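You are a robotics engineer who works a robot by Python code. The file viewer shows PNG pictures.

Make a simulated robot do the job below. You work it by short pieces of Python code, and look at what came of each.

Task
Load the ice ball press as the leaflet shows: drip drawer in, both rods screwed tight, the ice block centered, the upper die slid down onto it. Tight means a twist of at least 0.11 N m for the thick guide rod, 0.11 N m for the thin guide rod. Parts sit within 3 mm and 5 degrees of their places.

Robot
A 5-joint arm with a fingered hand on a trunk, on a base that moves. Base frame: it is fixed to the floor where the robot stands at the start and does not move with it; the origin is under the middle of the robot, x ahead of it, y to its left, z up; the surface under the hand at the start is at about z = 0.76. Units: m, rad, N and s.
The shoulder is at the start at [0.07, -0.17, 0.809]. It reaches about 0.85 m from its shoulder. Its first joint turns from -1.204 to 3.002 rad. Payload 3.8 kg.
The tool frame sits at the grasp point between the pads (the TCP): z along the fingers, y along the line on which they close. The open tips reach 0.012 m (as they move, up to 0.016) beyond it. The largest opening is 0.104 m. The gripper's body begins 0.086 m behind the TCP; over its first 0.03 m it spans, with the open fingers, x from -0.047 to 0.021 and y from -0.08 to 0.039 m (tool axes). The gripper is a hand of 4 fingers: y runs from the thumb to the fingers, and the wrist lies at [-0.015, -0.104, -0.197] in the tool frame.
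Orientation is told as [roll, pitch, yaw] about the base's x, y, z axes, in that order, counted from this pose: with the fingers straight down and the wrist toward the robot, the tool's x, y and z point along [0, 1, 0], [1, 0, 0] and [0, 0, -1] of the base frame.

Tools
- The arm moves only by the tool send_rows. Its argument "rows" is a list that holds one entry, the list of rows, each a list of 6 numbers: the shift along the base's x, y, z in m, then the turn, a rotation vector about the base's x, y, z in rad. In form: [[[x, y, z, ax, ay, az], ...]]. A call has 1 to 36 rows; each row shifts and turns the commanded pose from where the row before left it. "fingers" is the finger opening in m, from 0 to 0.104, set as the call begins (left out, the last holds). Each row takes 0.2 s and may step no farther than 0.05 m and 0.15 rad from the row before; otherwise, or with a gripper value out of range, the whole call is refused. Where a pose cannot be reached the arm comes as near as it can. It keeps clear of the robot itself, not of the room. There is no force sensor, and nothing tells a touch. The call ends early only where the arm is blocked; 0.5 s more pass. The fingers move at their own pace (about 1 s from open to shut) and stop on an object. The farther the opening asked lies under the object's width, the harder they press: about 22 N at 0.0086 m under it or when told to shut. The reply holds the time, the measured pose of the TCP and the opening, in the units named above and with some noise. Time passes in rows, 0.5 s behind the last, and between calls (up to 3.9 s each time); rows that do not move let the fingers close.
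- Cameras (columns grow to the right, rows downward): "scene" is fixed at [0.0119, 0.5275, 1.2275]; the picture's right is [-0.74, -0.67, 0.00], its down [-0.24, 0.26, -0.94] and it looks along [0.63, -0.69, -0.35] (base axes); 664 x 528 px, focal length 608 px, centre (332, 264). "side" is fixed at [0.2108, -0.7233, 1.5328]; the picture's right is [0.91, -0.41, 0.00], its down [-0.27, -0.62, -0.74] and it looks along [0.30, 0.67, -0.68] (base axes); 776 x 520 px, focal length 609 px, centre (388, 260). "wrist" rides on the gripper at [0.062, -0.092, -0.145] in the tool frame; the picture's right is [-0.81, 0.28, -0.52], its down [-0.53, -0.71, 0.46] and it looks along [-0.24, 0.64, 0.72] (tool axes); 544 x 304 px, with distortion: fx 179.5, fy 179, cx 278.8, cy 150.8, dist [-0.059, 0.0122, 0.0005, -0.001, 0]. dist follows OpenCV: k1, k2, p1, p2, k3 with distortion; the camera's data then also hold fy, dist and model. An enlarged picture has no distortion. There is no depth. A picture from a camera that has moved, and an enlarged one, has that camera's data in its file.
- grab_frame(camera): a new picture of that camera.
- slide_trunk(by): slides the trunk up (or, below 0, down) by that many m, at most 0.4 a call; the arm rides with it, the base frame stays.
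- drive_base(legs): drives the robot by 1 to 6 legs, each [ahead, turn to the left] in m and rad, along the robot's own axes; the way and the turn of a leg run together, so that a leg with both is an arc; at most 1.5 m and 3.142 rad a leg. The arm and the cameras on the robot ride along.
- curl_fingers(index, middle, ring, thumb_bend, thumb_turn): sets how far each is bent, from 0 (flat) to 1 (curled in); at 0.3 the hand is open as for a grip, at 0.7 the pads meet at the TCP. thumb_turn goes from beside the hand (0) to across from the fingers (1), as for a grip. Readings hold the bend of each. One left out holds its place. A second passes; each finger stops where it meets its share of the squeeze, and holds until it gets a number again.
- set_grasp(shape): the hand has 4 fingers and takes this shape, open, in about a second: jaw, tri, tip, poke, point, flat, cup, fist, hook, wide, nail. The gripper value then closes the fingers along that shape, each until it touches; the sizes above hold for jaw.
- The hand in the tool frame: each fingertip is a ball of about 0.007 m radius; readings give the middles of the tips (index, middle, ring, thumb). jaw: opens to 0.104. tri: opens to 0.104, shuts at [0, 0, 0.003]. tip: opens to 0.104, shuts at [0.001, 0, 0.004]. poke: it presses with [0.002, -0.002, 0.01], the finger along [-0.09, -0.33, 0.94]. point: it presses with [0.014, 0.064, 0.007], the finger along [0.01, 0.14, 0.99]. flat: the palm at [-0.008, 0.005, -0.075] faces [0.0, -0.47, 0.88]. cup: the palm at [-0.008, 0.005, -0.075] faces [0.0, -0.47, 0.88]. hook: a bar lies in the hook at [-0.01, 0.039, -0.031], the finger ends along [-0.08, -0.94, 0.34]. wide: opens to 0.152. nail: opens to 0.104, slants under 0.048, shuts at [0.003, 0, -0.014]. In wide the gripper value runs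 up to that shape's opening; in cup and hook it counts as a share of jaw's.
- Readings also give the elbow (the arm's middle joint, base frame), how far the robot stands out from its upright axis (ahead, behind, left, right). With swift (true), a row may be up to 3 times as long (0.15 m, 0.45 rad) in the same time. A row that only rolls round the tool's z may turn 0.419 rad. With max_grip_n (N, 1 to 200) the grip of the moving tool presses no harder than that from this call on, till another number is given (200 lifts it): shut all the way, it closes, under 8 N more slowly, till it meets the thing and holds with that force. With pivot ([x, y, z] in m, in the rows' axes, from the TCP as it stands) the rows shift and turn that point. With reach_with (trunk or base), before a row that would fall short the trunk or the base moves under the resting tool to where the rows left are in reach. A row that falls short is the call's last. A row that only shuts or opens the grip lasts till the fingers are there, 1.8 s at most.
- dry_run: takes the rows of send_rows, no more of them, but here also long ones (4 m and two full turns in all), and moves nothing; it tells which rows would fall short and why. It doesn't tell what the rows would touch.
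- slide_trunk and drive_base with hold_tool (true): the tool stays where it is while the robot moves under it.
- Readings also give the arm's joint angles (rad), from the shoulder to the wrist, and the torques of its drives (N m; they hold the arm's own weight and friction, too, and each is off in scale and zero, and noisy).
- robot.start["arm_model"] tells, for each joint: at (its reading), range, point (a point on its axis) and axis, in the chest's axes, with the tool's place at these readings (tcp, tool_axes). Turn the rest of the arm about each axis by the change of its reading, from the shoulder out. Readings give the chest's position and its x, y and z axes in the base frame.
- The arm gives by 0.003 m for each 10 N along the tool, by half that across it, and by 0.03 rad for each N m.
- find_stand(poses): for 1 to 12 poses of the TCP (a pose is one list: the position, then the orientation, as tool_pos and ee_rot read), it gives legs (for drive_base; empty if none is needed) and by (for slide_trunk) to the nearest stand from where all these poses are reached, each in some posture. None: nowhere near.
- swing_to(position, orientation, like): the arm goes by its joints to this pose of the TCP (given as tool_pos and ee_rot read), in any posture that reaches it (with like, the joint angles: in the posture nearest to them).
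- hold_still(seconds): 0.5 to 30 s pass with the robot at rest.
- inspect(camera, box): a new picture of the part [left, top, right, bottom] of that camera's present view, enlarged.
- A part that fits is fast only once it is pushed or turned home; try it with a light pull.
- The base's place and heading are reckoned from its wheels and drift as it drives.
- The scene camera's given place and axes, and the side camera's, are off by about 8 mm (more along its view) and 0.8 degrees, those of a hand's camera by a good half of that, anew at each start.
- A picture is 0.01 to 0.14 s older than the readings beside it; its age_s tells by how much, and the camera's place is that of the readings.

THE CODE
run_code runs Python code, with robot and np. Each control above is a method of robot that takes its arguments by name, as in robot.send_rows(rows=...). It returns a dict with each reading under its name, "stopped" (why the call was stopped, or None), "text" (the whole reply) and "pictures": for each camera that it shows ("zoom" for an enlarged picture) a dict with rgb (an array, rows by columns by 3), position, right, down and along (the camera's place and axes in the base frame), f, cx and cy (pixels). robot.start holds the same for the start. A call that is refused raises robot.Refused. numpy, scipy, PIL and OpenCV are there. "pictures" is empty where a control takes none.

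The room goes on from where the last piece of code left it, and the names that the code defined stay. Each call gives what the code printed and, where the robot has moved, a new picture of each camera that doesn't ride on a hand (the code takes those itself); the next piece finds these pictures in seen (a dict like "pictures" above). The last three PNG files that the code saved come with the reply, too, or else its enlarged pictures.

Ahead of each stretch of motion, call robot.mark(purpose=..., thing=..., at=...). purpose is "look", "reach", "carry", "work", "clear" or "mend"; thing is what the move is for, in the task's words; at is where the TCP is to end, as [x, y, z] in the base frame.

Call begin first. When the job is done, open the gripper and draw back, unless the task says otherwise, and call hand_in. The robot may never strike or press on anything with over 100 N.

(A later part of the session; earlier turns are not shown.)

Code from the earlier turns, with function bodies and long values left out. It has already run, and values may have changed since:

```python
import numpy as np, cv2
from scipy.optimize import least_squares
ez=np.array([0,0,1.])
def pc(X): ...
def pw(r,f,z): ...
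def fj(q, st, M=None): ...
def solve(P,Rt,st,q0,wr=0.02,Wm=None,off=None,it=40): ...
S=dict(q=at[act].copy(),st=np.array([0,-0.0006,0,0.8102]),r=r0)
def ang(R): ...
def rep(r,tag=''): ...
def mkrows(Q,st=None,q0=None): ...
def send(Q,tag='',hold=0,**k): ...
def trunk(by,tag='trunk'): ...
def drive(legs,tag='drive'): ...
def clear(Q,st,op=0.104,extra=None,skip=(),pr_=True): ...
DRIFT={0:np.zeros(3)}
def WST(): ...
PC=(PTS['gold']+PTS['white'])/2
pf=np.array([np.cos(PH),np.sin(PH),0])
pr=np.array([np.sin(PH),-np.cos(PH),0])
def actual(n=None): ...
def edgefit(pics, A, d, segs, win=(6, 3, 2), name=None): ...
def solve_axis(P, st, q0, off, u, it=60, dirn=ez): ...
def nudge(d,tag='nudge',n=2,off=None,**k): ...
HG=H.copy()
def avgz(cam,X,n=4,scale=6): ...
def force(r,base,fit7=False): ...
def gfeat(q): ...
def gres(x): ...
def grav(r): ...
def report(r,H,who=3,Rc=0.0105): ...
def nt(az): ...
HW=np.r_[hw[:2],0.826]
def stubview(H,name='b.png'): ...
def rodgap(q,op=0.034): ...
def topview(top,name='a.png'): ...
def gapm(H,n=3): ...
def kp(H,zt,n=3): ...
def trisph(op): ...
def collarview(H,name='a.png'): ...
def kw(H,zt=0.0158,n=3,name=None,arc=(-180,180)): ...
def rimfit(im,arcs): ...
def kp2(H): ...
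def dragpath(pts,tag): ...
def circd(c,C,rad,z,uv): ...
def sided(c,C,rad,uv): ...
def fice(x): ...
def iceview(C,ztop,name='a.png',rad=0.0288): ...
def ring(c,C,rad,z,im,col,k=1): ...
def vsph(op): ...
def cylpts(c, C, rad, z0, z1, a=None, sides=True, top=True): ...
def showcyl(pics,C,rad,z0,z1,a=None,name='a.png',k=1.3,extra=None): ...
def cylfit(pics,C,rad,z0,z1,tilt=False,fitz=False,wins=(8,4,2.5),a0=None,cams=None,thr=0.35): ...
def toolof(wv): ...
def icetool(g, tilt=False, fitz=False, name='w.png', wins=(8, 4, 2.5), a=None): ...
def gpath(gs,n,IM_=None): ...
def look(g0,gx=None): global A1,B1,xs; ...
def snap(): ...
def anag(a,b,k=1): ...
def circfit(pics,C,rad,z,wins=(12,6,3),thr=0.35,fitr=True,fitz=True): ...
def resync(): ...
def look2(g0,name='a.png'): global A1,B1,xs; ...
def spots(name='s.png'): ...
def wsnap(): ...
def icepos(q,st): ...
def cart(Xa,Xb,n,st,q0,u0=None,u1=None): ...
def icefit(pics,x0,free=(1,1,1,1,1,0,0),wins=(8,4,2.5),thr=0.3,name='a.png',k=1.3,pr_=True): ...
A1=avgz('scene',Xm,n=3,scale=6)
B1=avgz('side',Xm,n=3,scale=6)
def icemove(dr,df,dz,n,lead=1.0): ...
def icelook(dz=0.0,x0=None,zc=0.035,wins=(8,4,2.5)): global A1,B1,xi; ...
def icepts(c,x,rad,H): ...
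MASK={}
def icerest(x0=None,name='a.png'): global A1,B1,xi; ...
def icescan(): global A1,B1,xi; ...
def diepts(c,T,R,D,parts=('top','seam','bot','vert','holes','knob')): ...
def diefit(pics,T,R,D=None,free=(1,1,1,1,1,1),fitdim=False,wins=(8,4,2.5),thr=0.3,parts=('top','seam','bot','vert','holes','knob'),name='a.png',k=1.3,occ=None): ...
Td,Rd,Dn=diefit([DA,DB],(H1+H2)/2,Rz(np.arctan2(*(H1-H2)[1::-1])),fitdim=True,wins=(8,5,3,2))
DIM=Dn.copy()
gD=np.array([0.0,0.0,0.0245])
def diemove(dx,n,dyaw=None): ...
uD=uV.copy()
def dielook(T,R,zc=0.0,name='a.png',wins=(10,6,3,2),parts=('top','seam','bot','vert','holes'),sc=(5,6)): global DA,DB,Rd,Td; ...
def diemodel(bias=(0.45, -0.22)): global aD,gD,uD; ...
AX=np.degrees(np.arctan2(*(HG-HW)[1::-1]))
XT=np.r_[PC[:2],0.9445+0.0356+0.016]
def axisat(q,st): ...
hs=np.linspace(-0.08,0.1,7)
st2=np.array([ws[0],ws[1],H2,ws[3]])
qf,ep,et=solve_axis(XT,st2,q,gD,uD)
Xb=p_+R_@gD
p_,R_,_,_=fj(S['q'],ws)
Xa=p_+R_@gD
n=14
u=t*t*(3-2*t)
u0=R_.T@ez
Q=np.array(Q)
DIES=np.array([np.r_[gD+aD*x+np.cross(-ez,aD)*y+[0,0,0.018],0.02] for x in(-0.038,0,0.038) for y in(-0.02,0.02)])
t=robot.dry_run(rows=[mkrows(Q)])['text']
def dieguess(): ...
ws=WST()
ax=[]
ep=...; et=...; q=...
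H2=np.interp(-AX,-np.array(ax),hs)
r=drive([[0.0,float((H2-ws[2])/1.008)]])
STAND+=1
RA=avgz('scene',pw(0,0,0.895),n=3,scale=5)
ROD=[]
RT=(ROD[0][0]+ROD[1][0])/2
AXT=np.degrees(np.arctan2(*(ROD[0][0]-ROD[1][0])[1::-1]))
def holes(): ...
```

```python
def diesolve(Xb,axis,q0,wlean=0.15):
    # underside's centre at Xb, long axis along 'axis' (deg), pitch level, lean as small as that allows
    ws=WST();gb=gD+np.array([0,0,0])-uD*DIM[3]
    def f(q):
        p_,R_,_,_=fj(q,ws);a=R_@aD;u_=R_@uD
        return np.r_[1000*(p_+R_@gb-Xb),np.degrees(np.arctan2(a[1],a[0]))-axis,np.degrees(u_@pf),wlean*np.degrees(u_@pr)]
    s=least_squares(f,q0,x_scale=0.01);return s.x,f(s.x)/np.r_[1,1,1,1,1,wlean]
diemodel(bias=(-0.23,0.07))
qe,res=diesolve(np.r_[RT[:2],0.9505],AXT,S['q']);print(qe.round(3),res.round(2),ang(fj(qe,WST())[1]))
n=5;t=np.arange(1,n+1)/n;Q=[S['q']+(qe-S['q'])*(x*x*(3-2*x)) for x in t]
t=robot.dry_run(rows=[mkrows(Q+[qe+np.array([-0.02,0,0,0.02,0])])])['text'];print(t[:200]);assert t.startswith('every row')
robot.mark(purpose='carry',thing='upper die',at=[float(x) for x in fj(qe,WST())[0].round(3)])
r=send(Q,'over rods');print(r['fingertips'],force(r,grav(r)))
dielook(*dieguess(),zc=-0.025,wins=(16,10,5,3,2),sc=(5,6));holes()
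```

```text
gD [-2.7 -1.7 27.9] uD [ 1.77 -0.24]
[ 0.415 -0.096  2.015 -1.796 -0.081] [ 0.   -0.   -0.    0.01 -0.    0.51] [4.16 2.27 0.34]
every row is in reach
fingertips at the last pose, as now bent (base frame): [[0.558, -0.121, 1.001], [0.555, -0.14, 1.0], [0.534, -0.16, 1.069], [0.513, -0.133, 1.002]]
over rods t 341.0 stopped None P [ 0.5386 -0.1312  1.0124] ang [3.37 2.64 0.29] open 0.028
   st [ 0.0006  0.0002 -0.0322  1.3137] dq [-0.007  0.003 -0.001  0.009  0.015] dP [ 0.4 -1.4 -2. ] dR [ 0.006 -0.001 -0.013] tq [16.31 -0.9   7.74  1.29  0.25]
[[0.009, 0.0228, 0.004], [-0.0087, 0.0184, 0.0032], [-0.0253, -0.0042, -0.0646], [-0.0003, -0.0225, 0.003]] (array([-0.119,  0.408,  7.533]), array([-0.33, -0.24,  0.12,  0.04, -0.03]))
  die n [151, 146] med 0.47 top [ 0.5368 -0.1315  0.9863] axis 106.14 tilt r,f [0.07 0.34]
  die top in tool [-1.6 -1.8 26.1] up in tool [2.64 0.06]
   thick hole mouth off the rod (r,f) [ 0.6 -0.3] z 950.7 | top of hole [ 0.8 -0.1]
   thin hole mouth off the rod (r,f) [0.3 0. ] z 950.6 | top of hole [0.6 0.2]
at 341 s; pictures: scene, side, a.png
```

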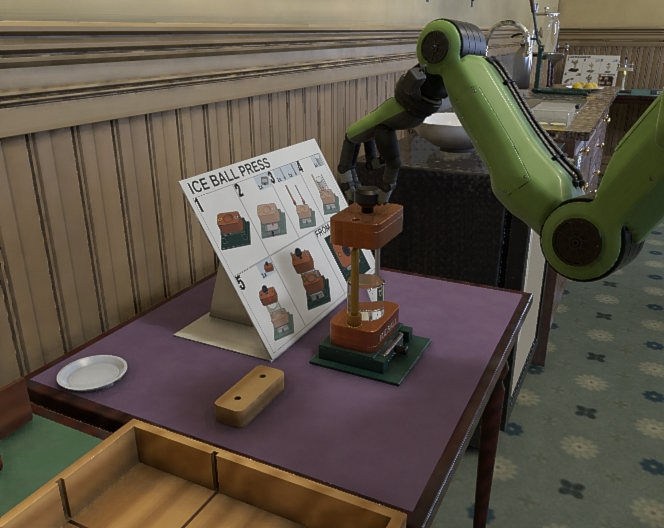

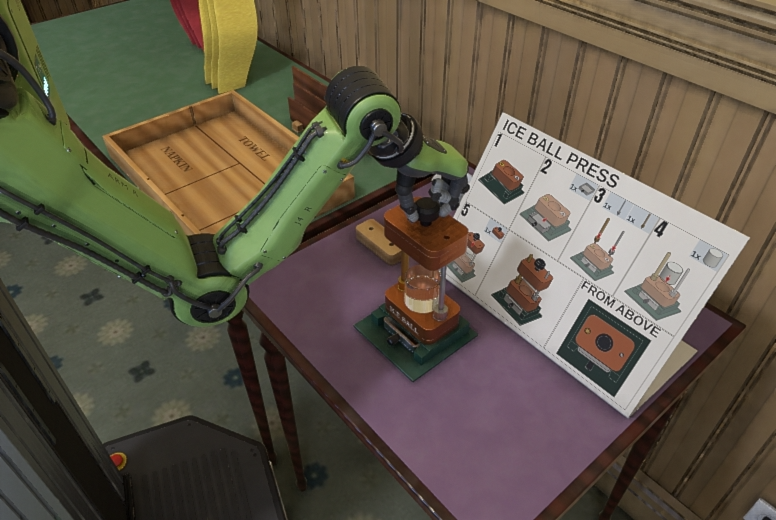

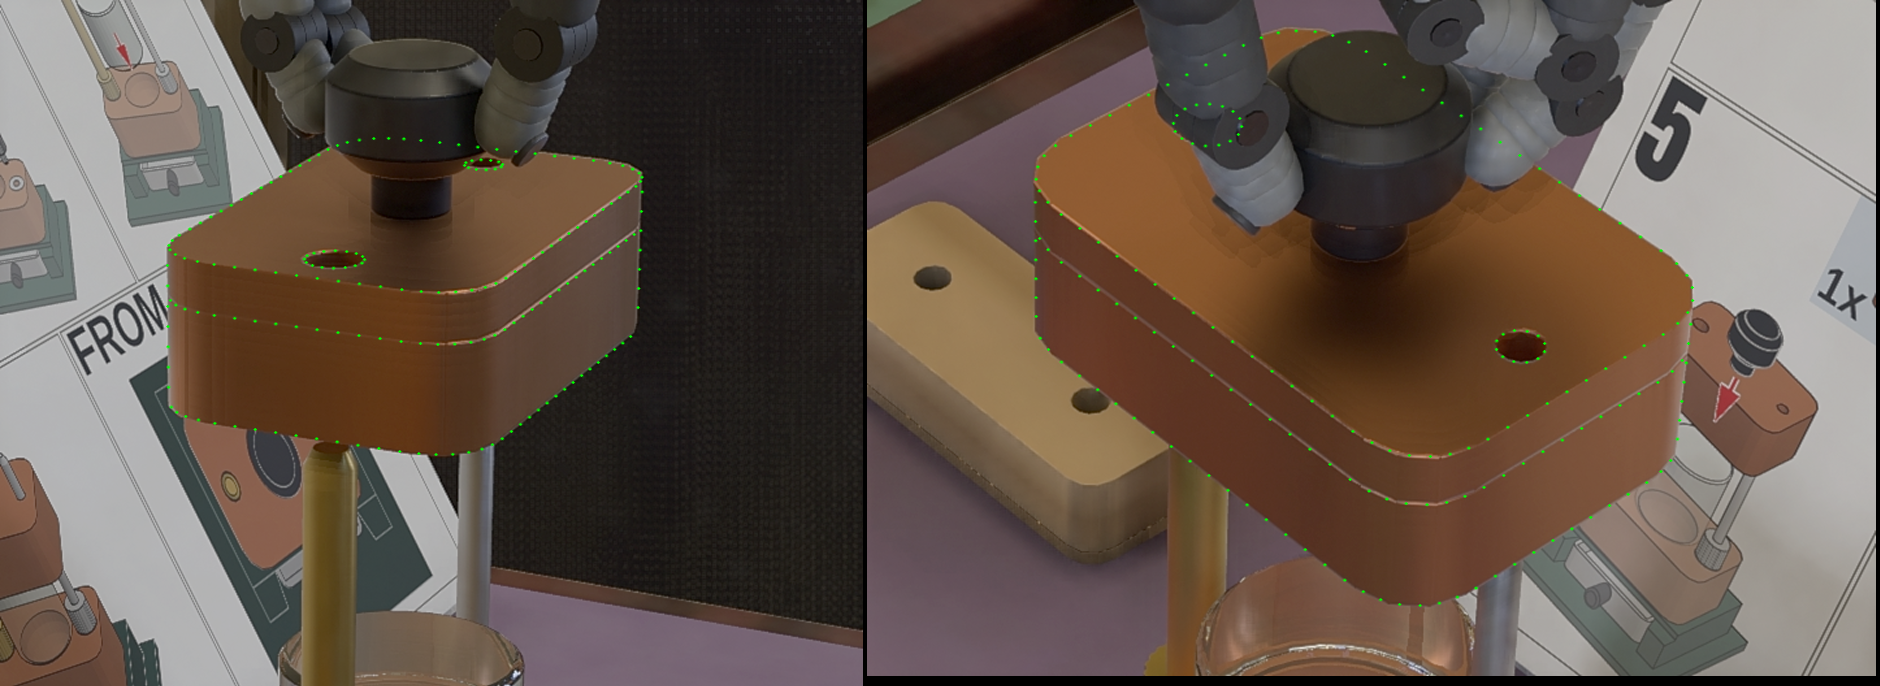

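```python
P0=actual()[0];robot.mark(purpose='work',thing='upper die',at=[float(x) for x in (P0-[0,0,0.016]).round(3)])
r=trunk(-0.016);resync();print(r['fingertips'],force(r,grav(r)))
dielook(Td+actual()[0]-P0,Rd,zc=-0.02,wins=(16,10,5,3,2),sc=(5,6));holes()
```

```text
trunk t 341.6 stopped None P [ 0.5379 -0.1315  0.9969] ang [3.37 2.64 0.29] open 0.028
   st [ 0.0019 -0.0003 -0.0323  1.299 ] dq [-0.007  0.003 -0.001  0.011  0.015] dP [-1.6 -1.1 -2.8] dR [ 0.006 -0.001 -0.013] tq [15.74 -1.35  8.37  1.51  0.15]
resync [-0.  0.  0.] [-0.  0. -0.]
[[0.009, 0.0228, 0.004], [-0.0087, 0.0184, 0.0032], [-0.0253, -0.0042, -0.0646], [-0.0003, -0.0225, 0.003]] (array([-0.017, -0.256,  8.343]), array([ 0.67,  0.48, -0.24, -0.07,  0.06]))
  die n [130, 130] med 0.65 top [ 0.537  -0.131   0.9709] axis 106.13 tilt r,f [-0.02  0.9 ]
  die top in tool [-0.8 -0.8 26. ] up in tool [2.85 0.59]
   thick hole mouth off the rod (r,f) [ 0.2 -0.3] z 935.3 | top of hole [0.3 0.2]
   thin hole mouth off the rod (r,f) [-0.1  0. ] z 935.3 | top of hole [0.1 0.5]
at 342 s; pictures: scene, side, a.png
```

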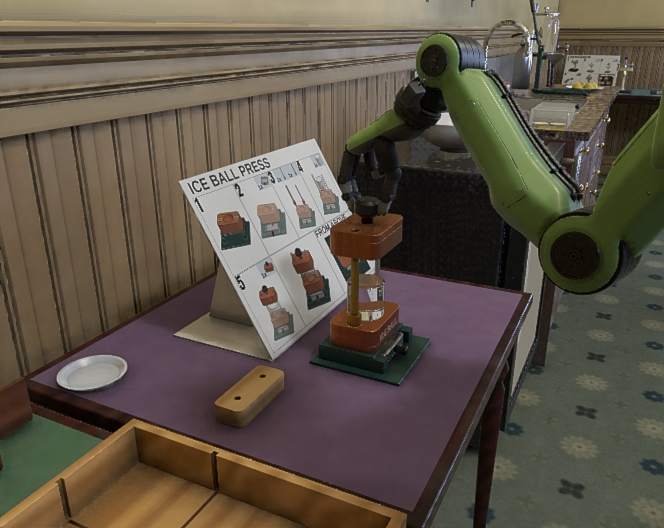

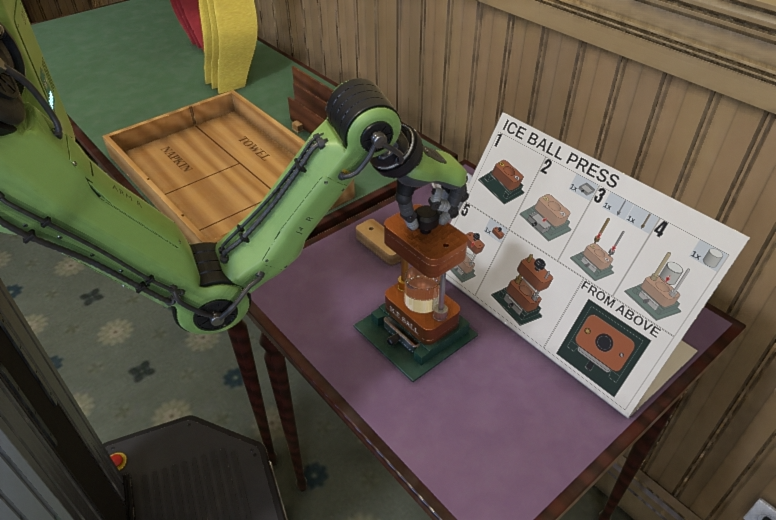

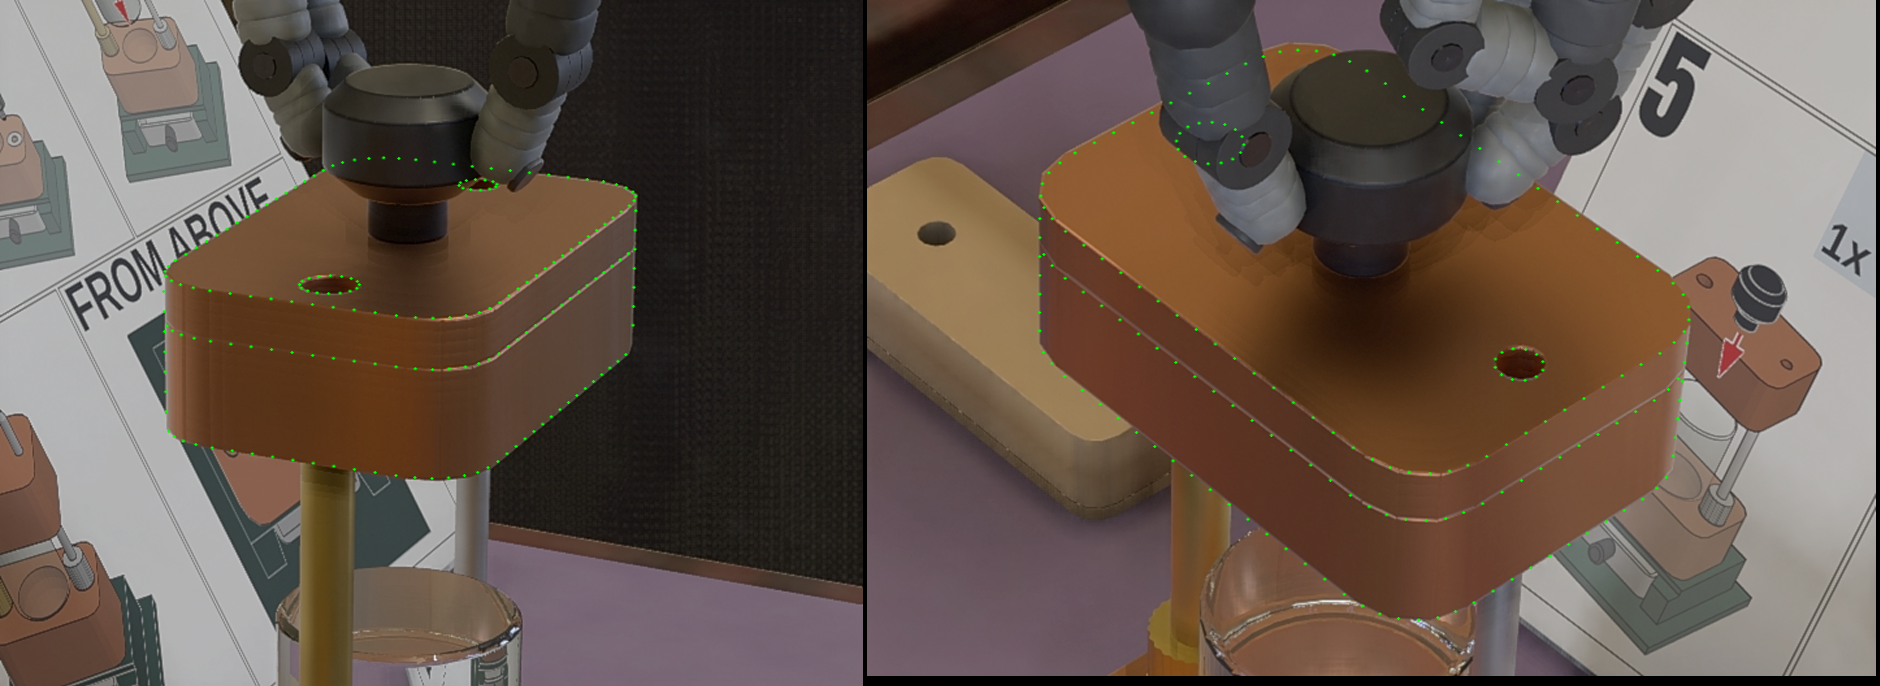

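```python
P0=actual()[0];robot.mark(purpose='work',thing='upper die',at=[float(x) for x in (P0-[0,0,0.056]).round(3)])
r=trunk(-0.027);resync();Fz=force(r,grav(r))[0];print(r['fingertips'],Fz)
if Fz[2]>2 and np.abs(Fz[:2]).max()<5 and abs(P0[2]-actual()[0][2]-0.027)<0.003:
    r=trunk(-0.024);resync();print(r['fingertips'],force(r,grav(r)))
dielook(Td+actual()[0]-P0,Rd,zc=-0.025,wins=(16,10,5,3,2),sc=(5,5));holes()
```

```text
trunk t 342.4 stopped None P [ 0.5385 -0.1315  0.9682] ang [3.42 2.69 0.4 ] open 0.028
   st [ 0.0011 -0.0014 -0.0322  1.2701] dq [-0.002  0.003 -0.     0.004  0.015] dP [-0.2 -0.1 -2.1] dR [ 0.007  0.002 -0.012] tq [16.7  -0.46  7.9   1.64  0.23]
resync [ 0. -0. -0.] [ 0. -0.  0.]
[[0.009, 0.0228, 0.004], [-0.0087, 0.0184, 0.0032], [-0.0253, -0.0042, -0.0646], [-0.0003, -0.0225, 0.003]] [ 1.387 -0.559  7.76 ]
trunk t 343.4 stopped None P [ 0.5378 -0.131   0.9456] ang [3.25 2.58 0.29] open 0.0278
   st [ 0.0006 -0.001  -0.0322  1.2485] dq [-0.008  0.003 -0.002  0.014  0.014] dP [-0.4  0.  -5. ] dR [ 0.005 -0.001 -0.015] tq [15.48 -0.08  7.49  1.54  0.16]
resync [-0.  0.  0.] [-0.  0. -0.]
[[0.009, 0.0228, 0.004], [-0.0087, 0.0184, 0.0032], [-0.0253, -0.0042, -0.0646], [-0.0003, -0.0225, 0.003]] (array([ 1.623, -1.491,  5.86 ]), array([ 0.28, -0.07, -0.09, -0.01, -0.01]))
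  die n [147, 145] med 0.45 top [ 0.5369 -0.1314  0.9198] axis 105.84 tilt r,f [0.02 0.28]
  die top in tool [-1.7 -0.8 25.8] up in tool [ 2.62 -0.01]
   thick hole mouth off the rod (r,f) [0.4 0.2] z 884.2 | top of hole [0.5 0.3]
   thin hole mouth off the rod (r,f) [-0.1  0.1] z 884.1 | top of hole [0.1 0.2]
at 343 s; pictures: scene, side, a.png
```

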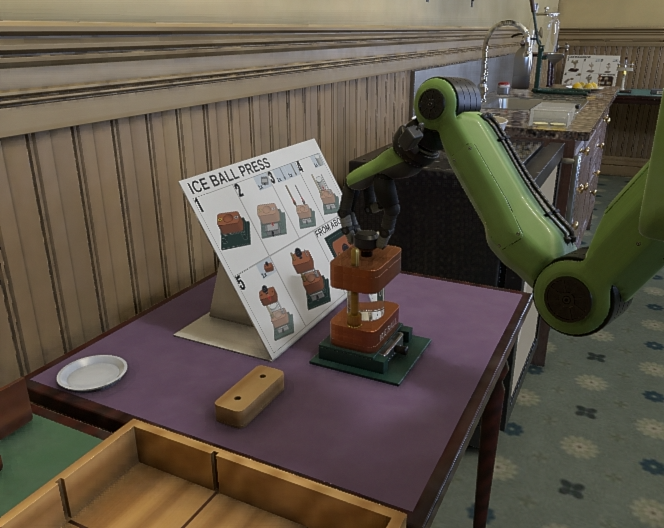

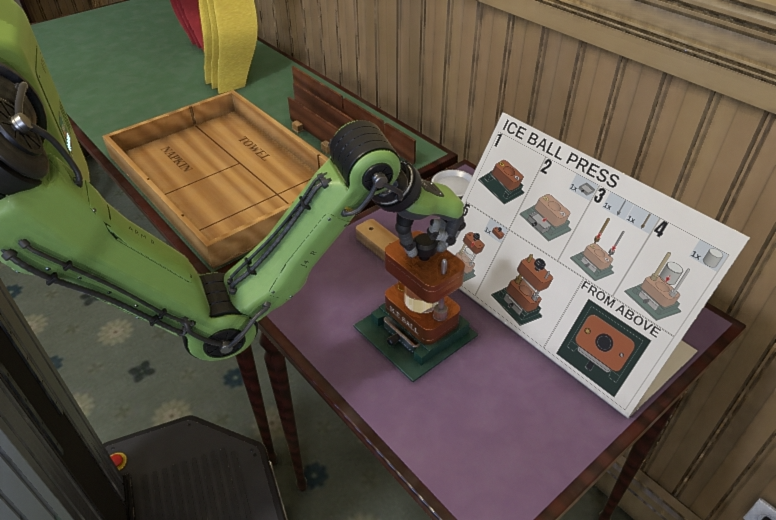

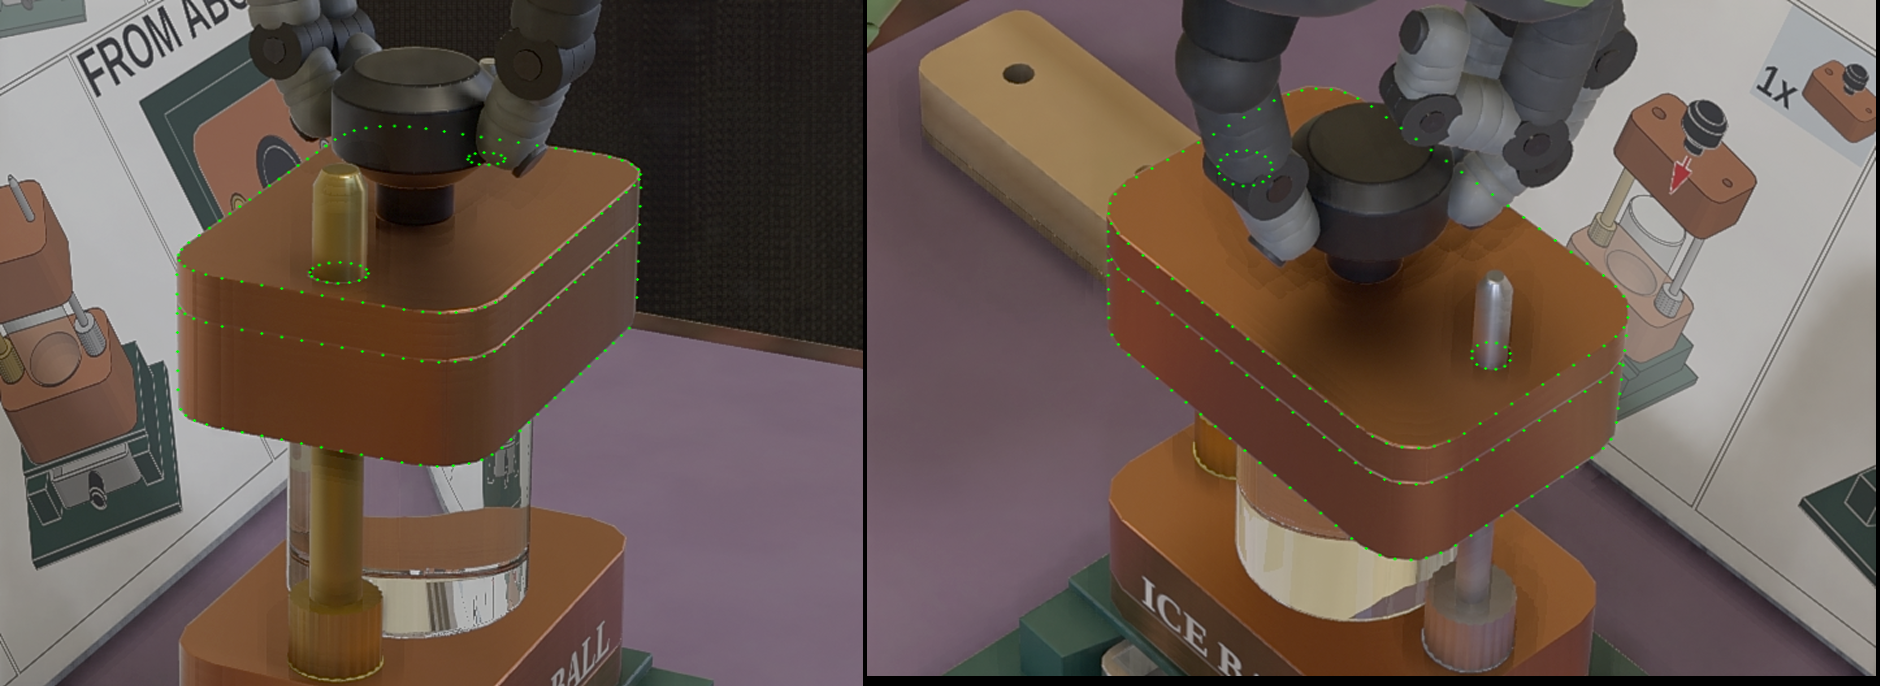

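```python
P0=actual()[0];ws=WST();p_,R_,_,_=fj(S['q'],ws);qe,ep,er=solve(p_+[0,0,-0.0065],R_,ws,S['q'])
Q=[S['q']+(qe-S['q'])*u for u in(0.25,0.52,0.72,0.87,1.0)]
robot.mark(purpose='work',thing='upper die',at=[float(x) for x in (P0-[0,0,0.0065]).round(3)])
r=send(Q,'onto ice');print(r['fingertips'],force(r,grav(r)),[l for l in r['text'].split('\n') if 'reach' in l or 'short' in l])
dielook(Td-[0,0,0.0049],Rd,zc=-0.03,wins=(12,6,3,2),sc=(5,5));holes()
```

```text
onto ice t 344.7 stopped None P [ 0.5393 -0.132   0.9408] ang [3.26 2.52 0.23] open 0.0274
   st [ 0.0003 -0.0008 -0.0322  1.2486] dq [ 0.     0.005  0.005 -0.001  0.016] dP [ 1.4 -1.2 -1. ] dR [ 0.005 -0.002 -0.015] tq [13.78 -1.14  7.14  1.01  0.13]
[[0.009, 0.0228, 0.004], [-0.0093, 0.0203, 0.0043], [-0.0253, -0.0042, -0.0646], [-0.0003, -0.0225, 0.003]] (array([-0.414,  0.049,  4.365]), array([ 0.56,  0.35, -0.2 , -0.06,  0.04])) []
  die n [143, 143] med 0.42 top [ 0.5365 -0.1318  0.9157] axis 106.26 tilt r,f [-0.07 -0.13]
  die top in tool [-0.9 -2.7 25.1] up in tool [ 2.56 -0.37]
   thick hole mouth off the rod (r,f) [ 0.8 -0.4] z 880.0 | top of hole [ 0.8 -0.4]
   thin hole mouth off the rod (r,f) [0.2 0.2] z 880.1 | top of hole [0.4 0.1]
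at 345 s; pictures: scene, side, a.png
```

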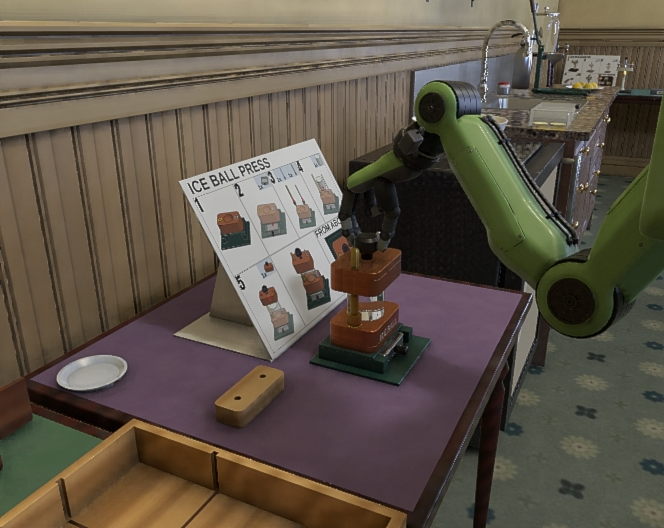

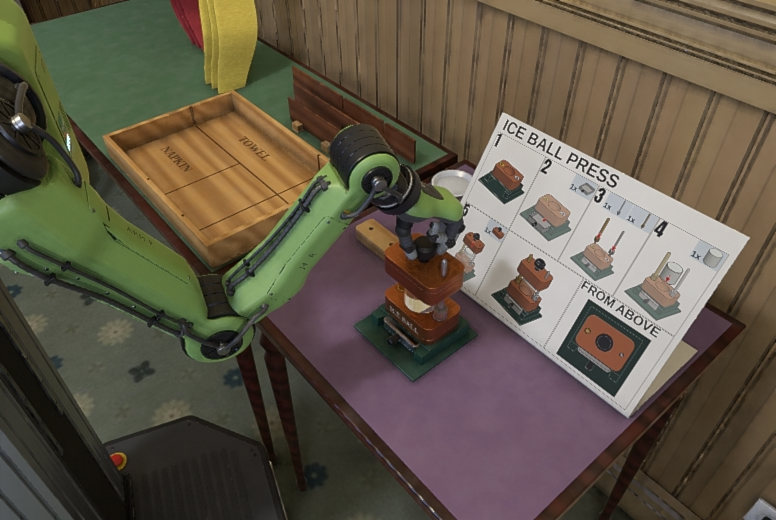

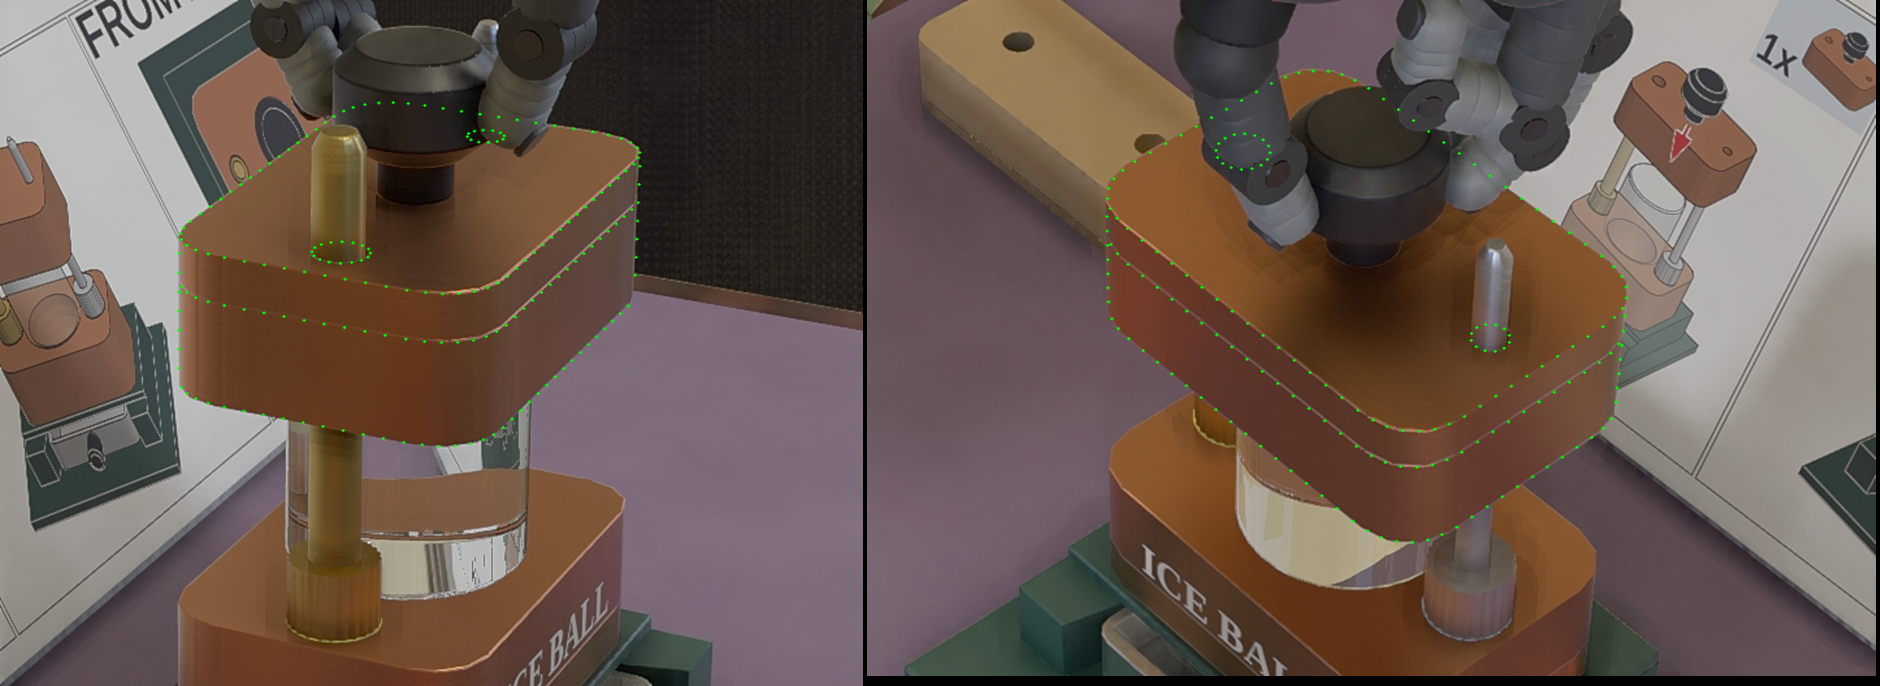

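```python
r=nudge([0,0,-1.8],'settle',n=2);Fz=force(r,grav(r))[0];print(Fz)
robot.mark(purpose='clear',thing='upper die',at=[float(x) for x in actual()[0].round(3)])
r=robot.send_rows(rows=[[[0.]*6]*2],fingers=0.06);rep(r,'open');print(r['fingertips'],force(r,grav(r)))
dielook(Td,Rd,zc=-0.03,wins=(8,4,2),sc=(5,5));holes()
```

```text
settle t 345.2 stopped None P [ 0.5391 -0.1318  0.9404] ang [3.38 2.46 0.  ] open 0.0276
   st [-0.0002 -0.0001 -0.0322  1.2471] dq [ 0.002  0.003  0.008 -0.003  0.014] dP [ 1.7 -1.7  1.9] dR [ 0.004 -0.006 -0.012] tq [11.79 -0.95  5.04  0.49  0.1 ]
[ 0.313  0.48  -1.656]
open t 347.4 stopped None P [ 0.5365 -0.1326  0.9363] ang [3.37 2.41 0.29] open 0.0598
   st [-0.0003 -0.0001 -0.0322  1.247 ] dq [-0.003  0.005  0.001  0.004  0.014] dP [-0.8 -2.5 -2.1] dR [ 0.003 -0.001 -0.012] tq [13.07 -0.32  5.44  0.67  0.12]
[[0.0097, 0.037, 0.0045], [-0.009, 0.0365, 0.0038], [-0.0245, -0.0068, -0.0556], [0.0007, -0.0376, 0.0028]] (array([ 0.632, -0.389, -0.096]), array([-0.56, -0.04,  0.18,  0.04, -0.  ]))
  die n [155, 151] med 0.42 top [ 0.5359 -0.1312  0.9156] axis 106.02 tilt r,f [ 0.02 -0.24]
  die top in tool [ 0.4 -0.5 20.7] up in tool [ 2.33 -0.51]
   thick hole mouth off the rod (r,f) [-0.  -0.6] z 880.0 | top of hole [ 0.1 -0.8]
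   thin hole mouth off the rod (r,f) [-0.5 -0.4] z 880.0 | top of hole [-0.3 -0.6]
at 347 s; pictures: scene, side, a.png
```

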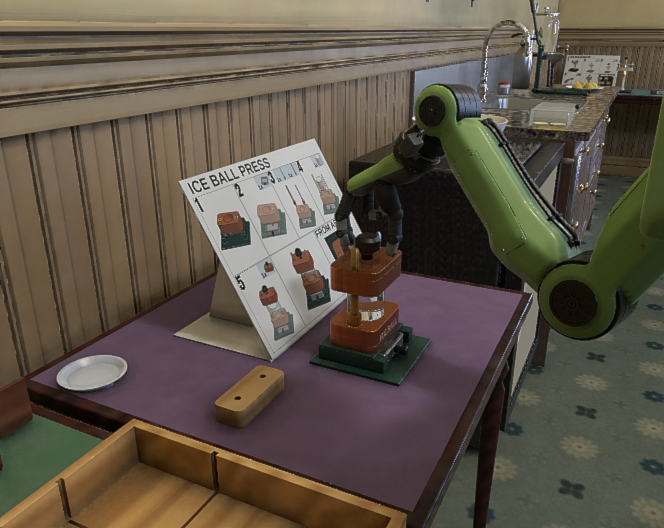

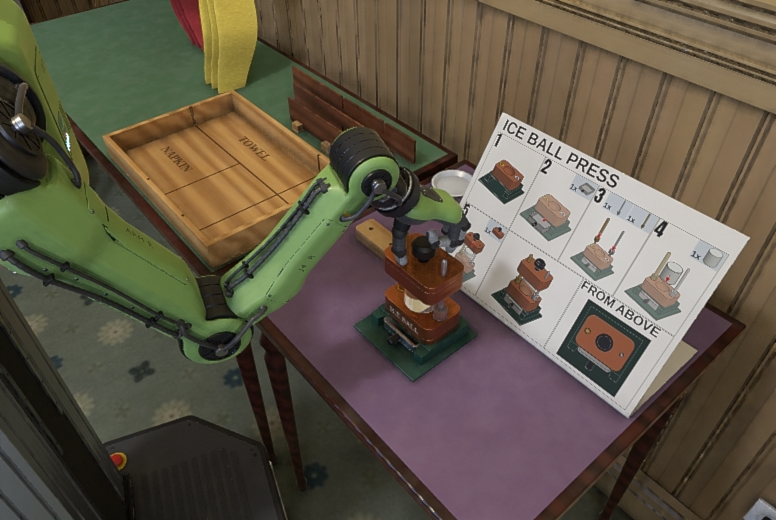

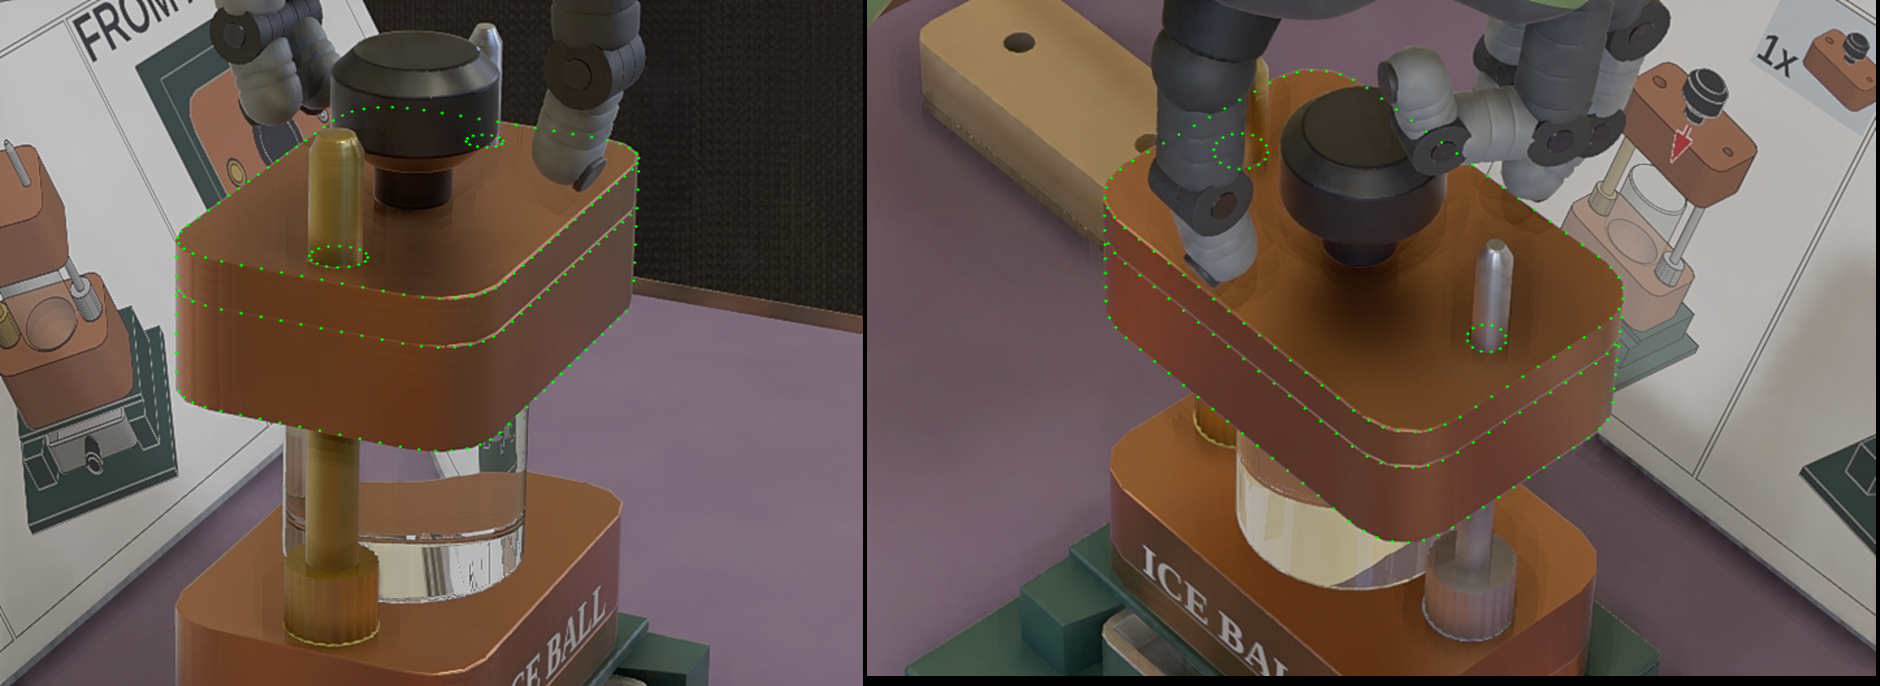

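```python
P0=actual()[0];robot.mark(purpose='clear',thing='upper die',at=[float(x) for x in (P0+[0,0,0.13]).round(3)])
r=trunk(0.13);resync()
dielook(Td,Rd,zc=-0.02,wins=(6,3,2),sc=(4.5,4.5),parts=('top','seam','bot','vert','knob'),name='d.png');holes()
_ip=icepts
def icepts(c,x,rad,H):
    uv,nn=_ip(c,x,rad,H);uv[:26]=-50
    poly=cv2.convexHull(diepts(c,Td,Rd,DIM)[0].astype(np.float32))
    for i in range(len(uv)):
        if DM.setdefault((id(c),i),cv2.pointPolygonTest(poly,(float(uv[i,0]),float(uv[i,1])),True)>-5):uv[i]=-50
    return uv,nn
DM={};MASK.clear();X=pw(0,0,0.84);A2=avgz('scene',X,n=4,scale=6);B2=avgz('side',X,n=4,scale=6)
xe=icefit([A2,B2],np.r_[pw(0,0.3,0.8793),0,0],free=(1,1,0,0,0,0,0),wins=(7,4,2.5));icepts=_ip
print('gap',gapm(HG),gapm(HW))
print(kp(HW,0.0158))
```

```text
trunk t 349.6 stopped None P [ 0.5379 -0.1315  1.0664] ang [3.37 2.41 0.29] open 0.0598
   st [ 0.0002 -0.001  -0.0322  1.3758] dq [-0.003  0.005  0.001  0.004  0.014] dP [ 0.1 -0.5 -0.8] dR [ 0.003 -0.001 -0.012] tq [13.05 -0.01  6.09  0.53  0.15]
resync [ 0. -0. -0.] [ 0. -0.  0.]
  die n [194, 209] med 0.43 top [ 0.5359 -0.1312  0.9155] axis 105.96 tilt r,f [-0.05 -0.2 ]
  die top in tool [ -6.1  -1.2 150.7] up in tool [ 2.41 -0.5 ]
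   thick hole mouth off the rod (r,f) [ 0.  -0.5] z 879.9 | top of hole [ 0.1 -0.7]
   thin hole mouth off the rod (r,f) [-0.5 -0.4] z 879.9 | top of hole [-0.3 -0.5]
  ice n [39, 29] med 0.53 top(r,f,z) [ -0.2   0.3 879.3] bottom [ -0.2   0.3 826.3] tilt r,f [0. 0.] size [28.4 53. ]
gap [27.2  0.3] [14.5  6.2]
[(0.8, 0.5), (0.5, 1.64), (14.7, 1.14), (0.5, 3.72)]
at 350 s; pictures: scene, side, d.png, a.png
```

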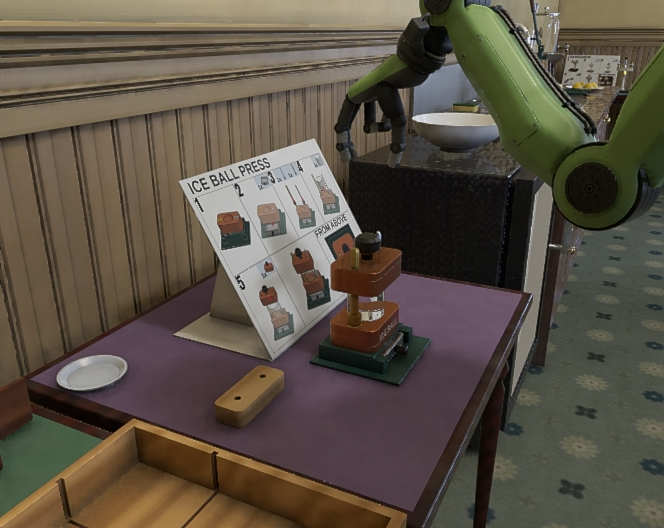

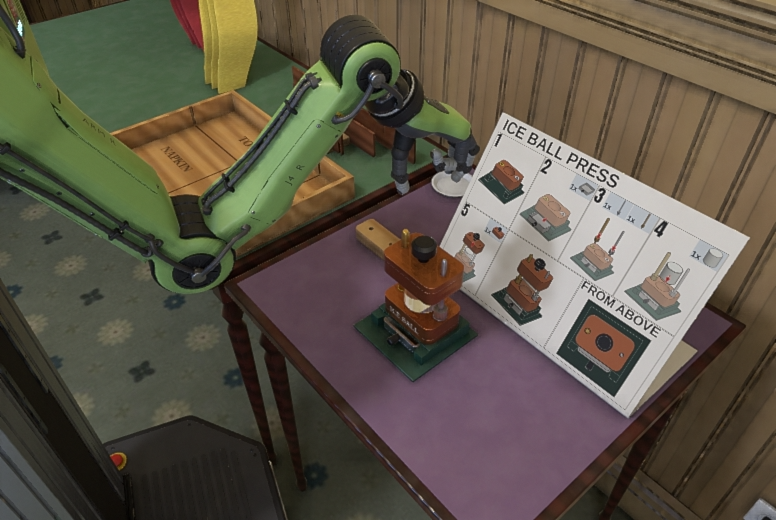

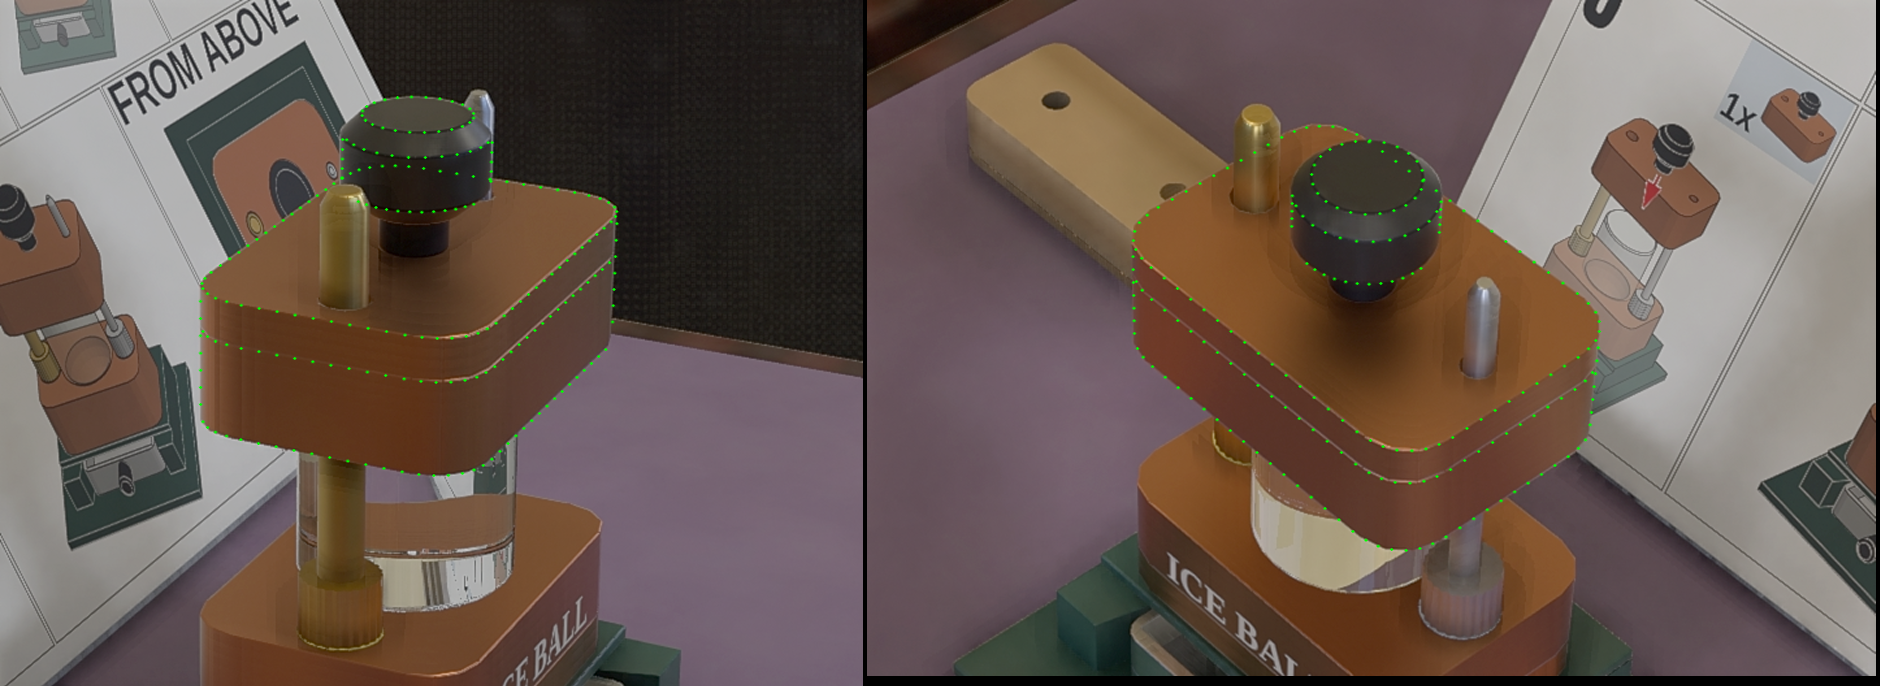

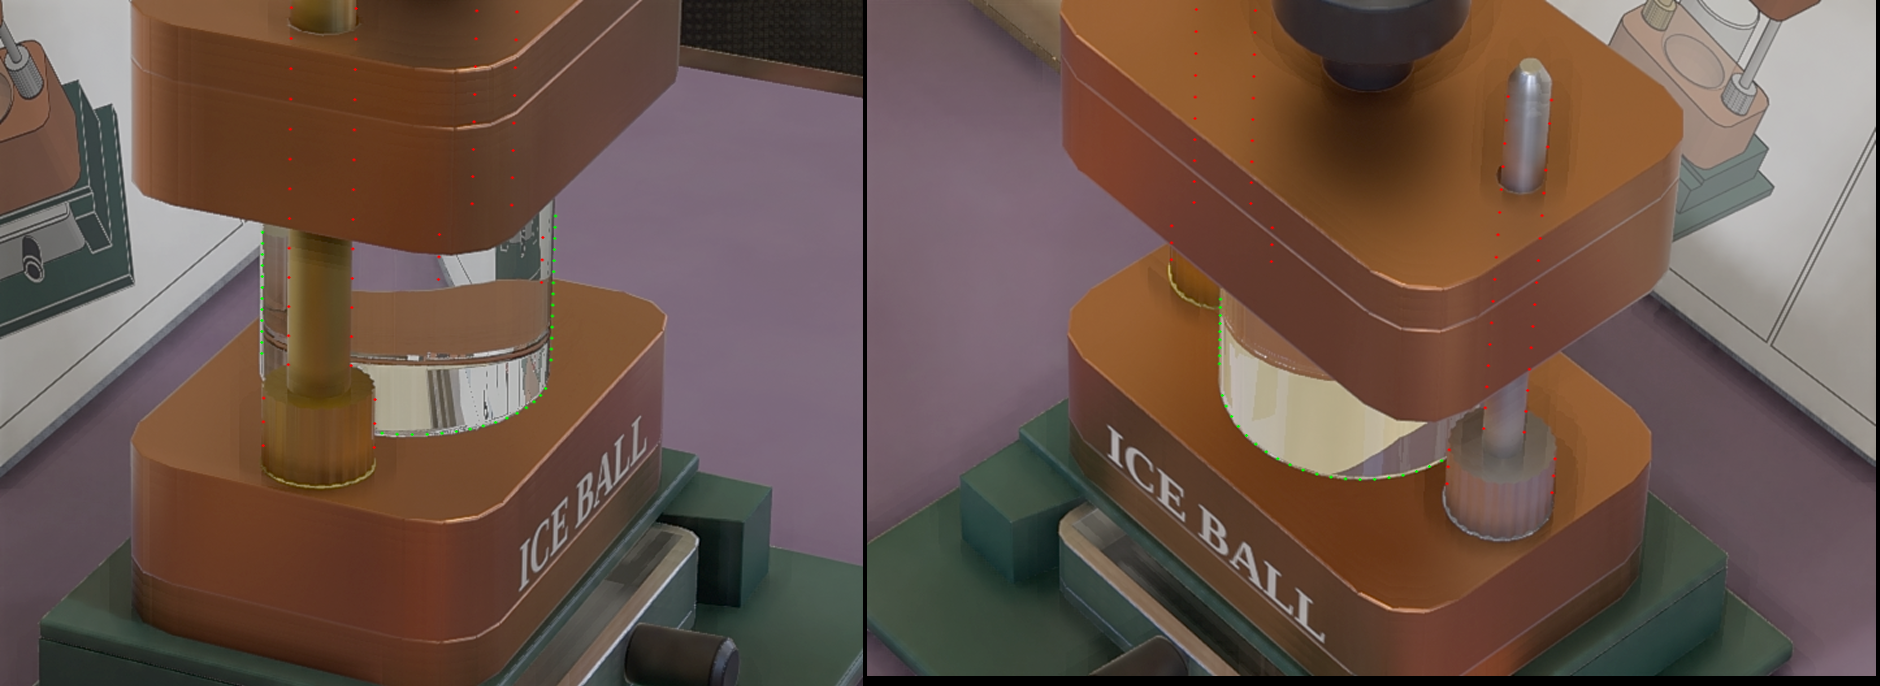

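```python
from PIL import Image
r1 = robot.grab_frame(camera="scene")
r2 = robot.grab_frame(camera="side")
Image.fromarray(r1["pictures"]["scene"]["rgb"]).save("final_scene.png")
Image.fromarray(r2["pictures"]["side"]["rgb"]).save("final_side.png")
print(r2["text"][:800])
```

```text
taken
at 350 s; pictures: final_scene.png, final_side.png
```

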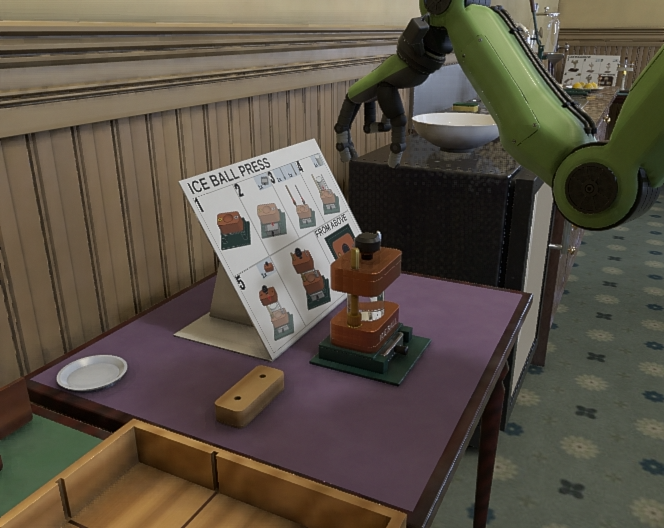

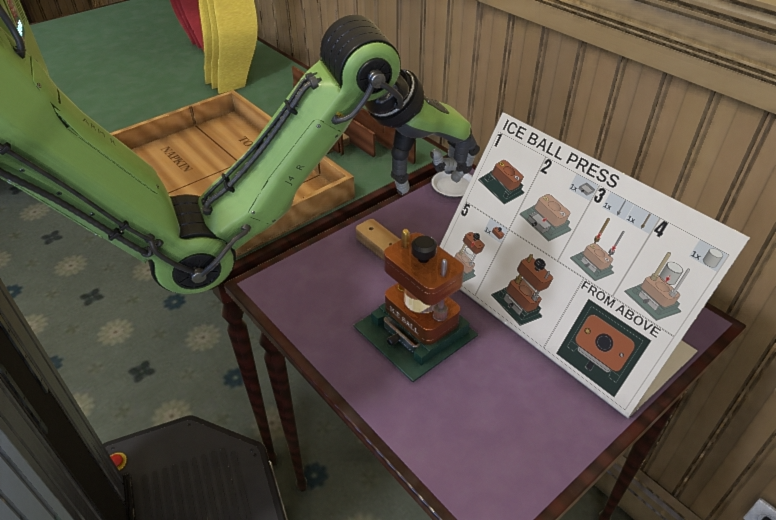

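```python
a = robot.inspect(camera="side", box=[345, 220, 485, 385])
b = robot.inspect(camera="side", box=[480, 240, 670, 410])
c = robot.inspect(camera="scene", box=[300, 225, 440, 390])
Image.fromarray(a["pictures"]["zoom"]["rgb"]).save("fa.png")
Image.fromarray(b["pictures"]["zoom"]["rgb"]).save("fb.png")
Image.fromarray(c["pictures"]["zoom"]["rgb"]).save("fc.png")
```

```text
at 350 s; pictures: fa.png, fb.png, fc.png
```

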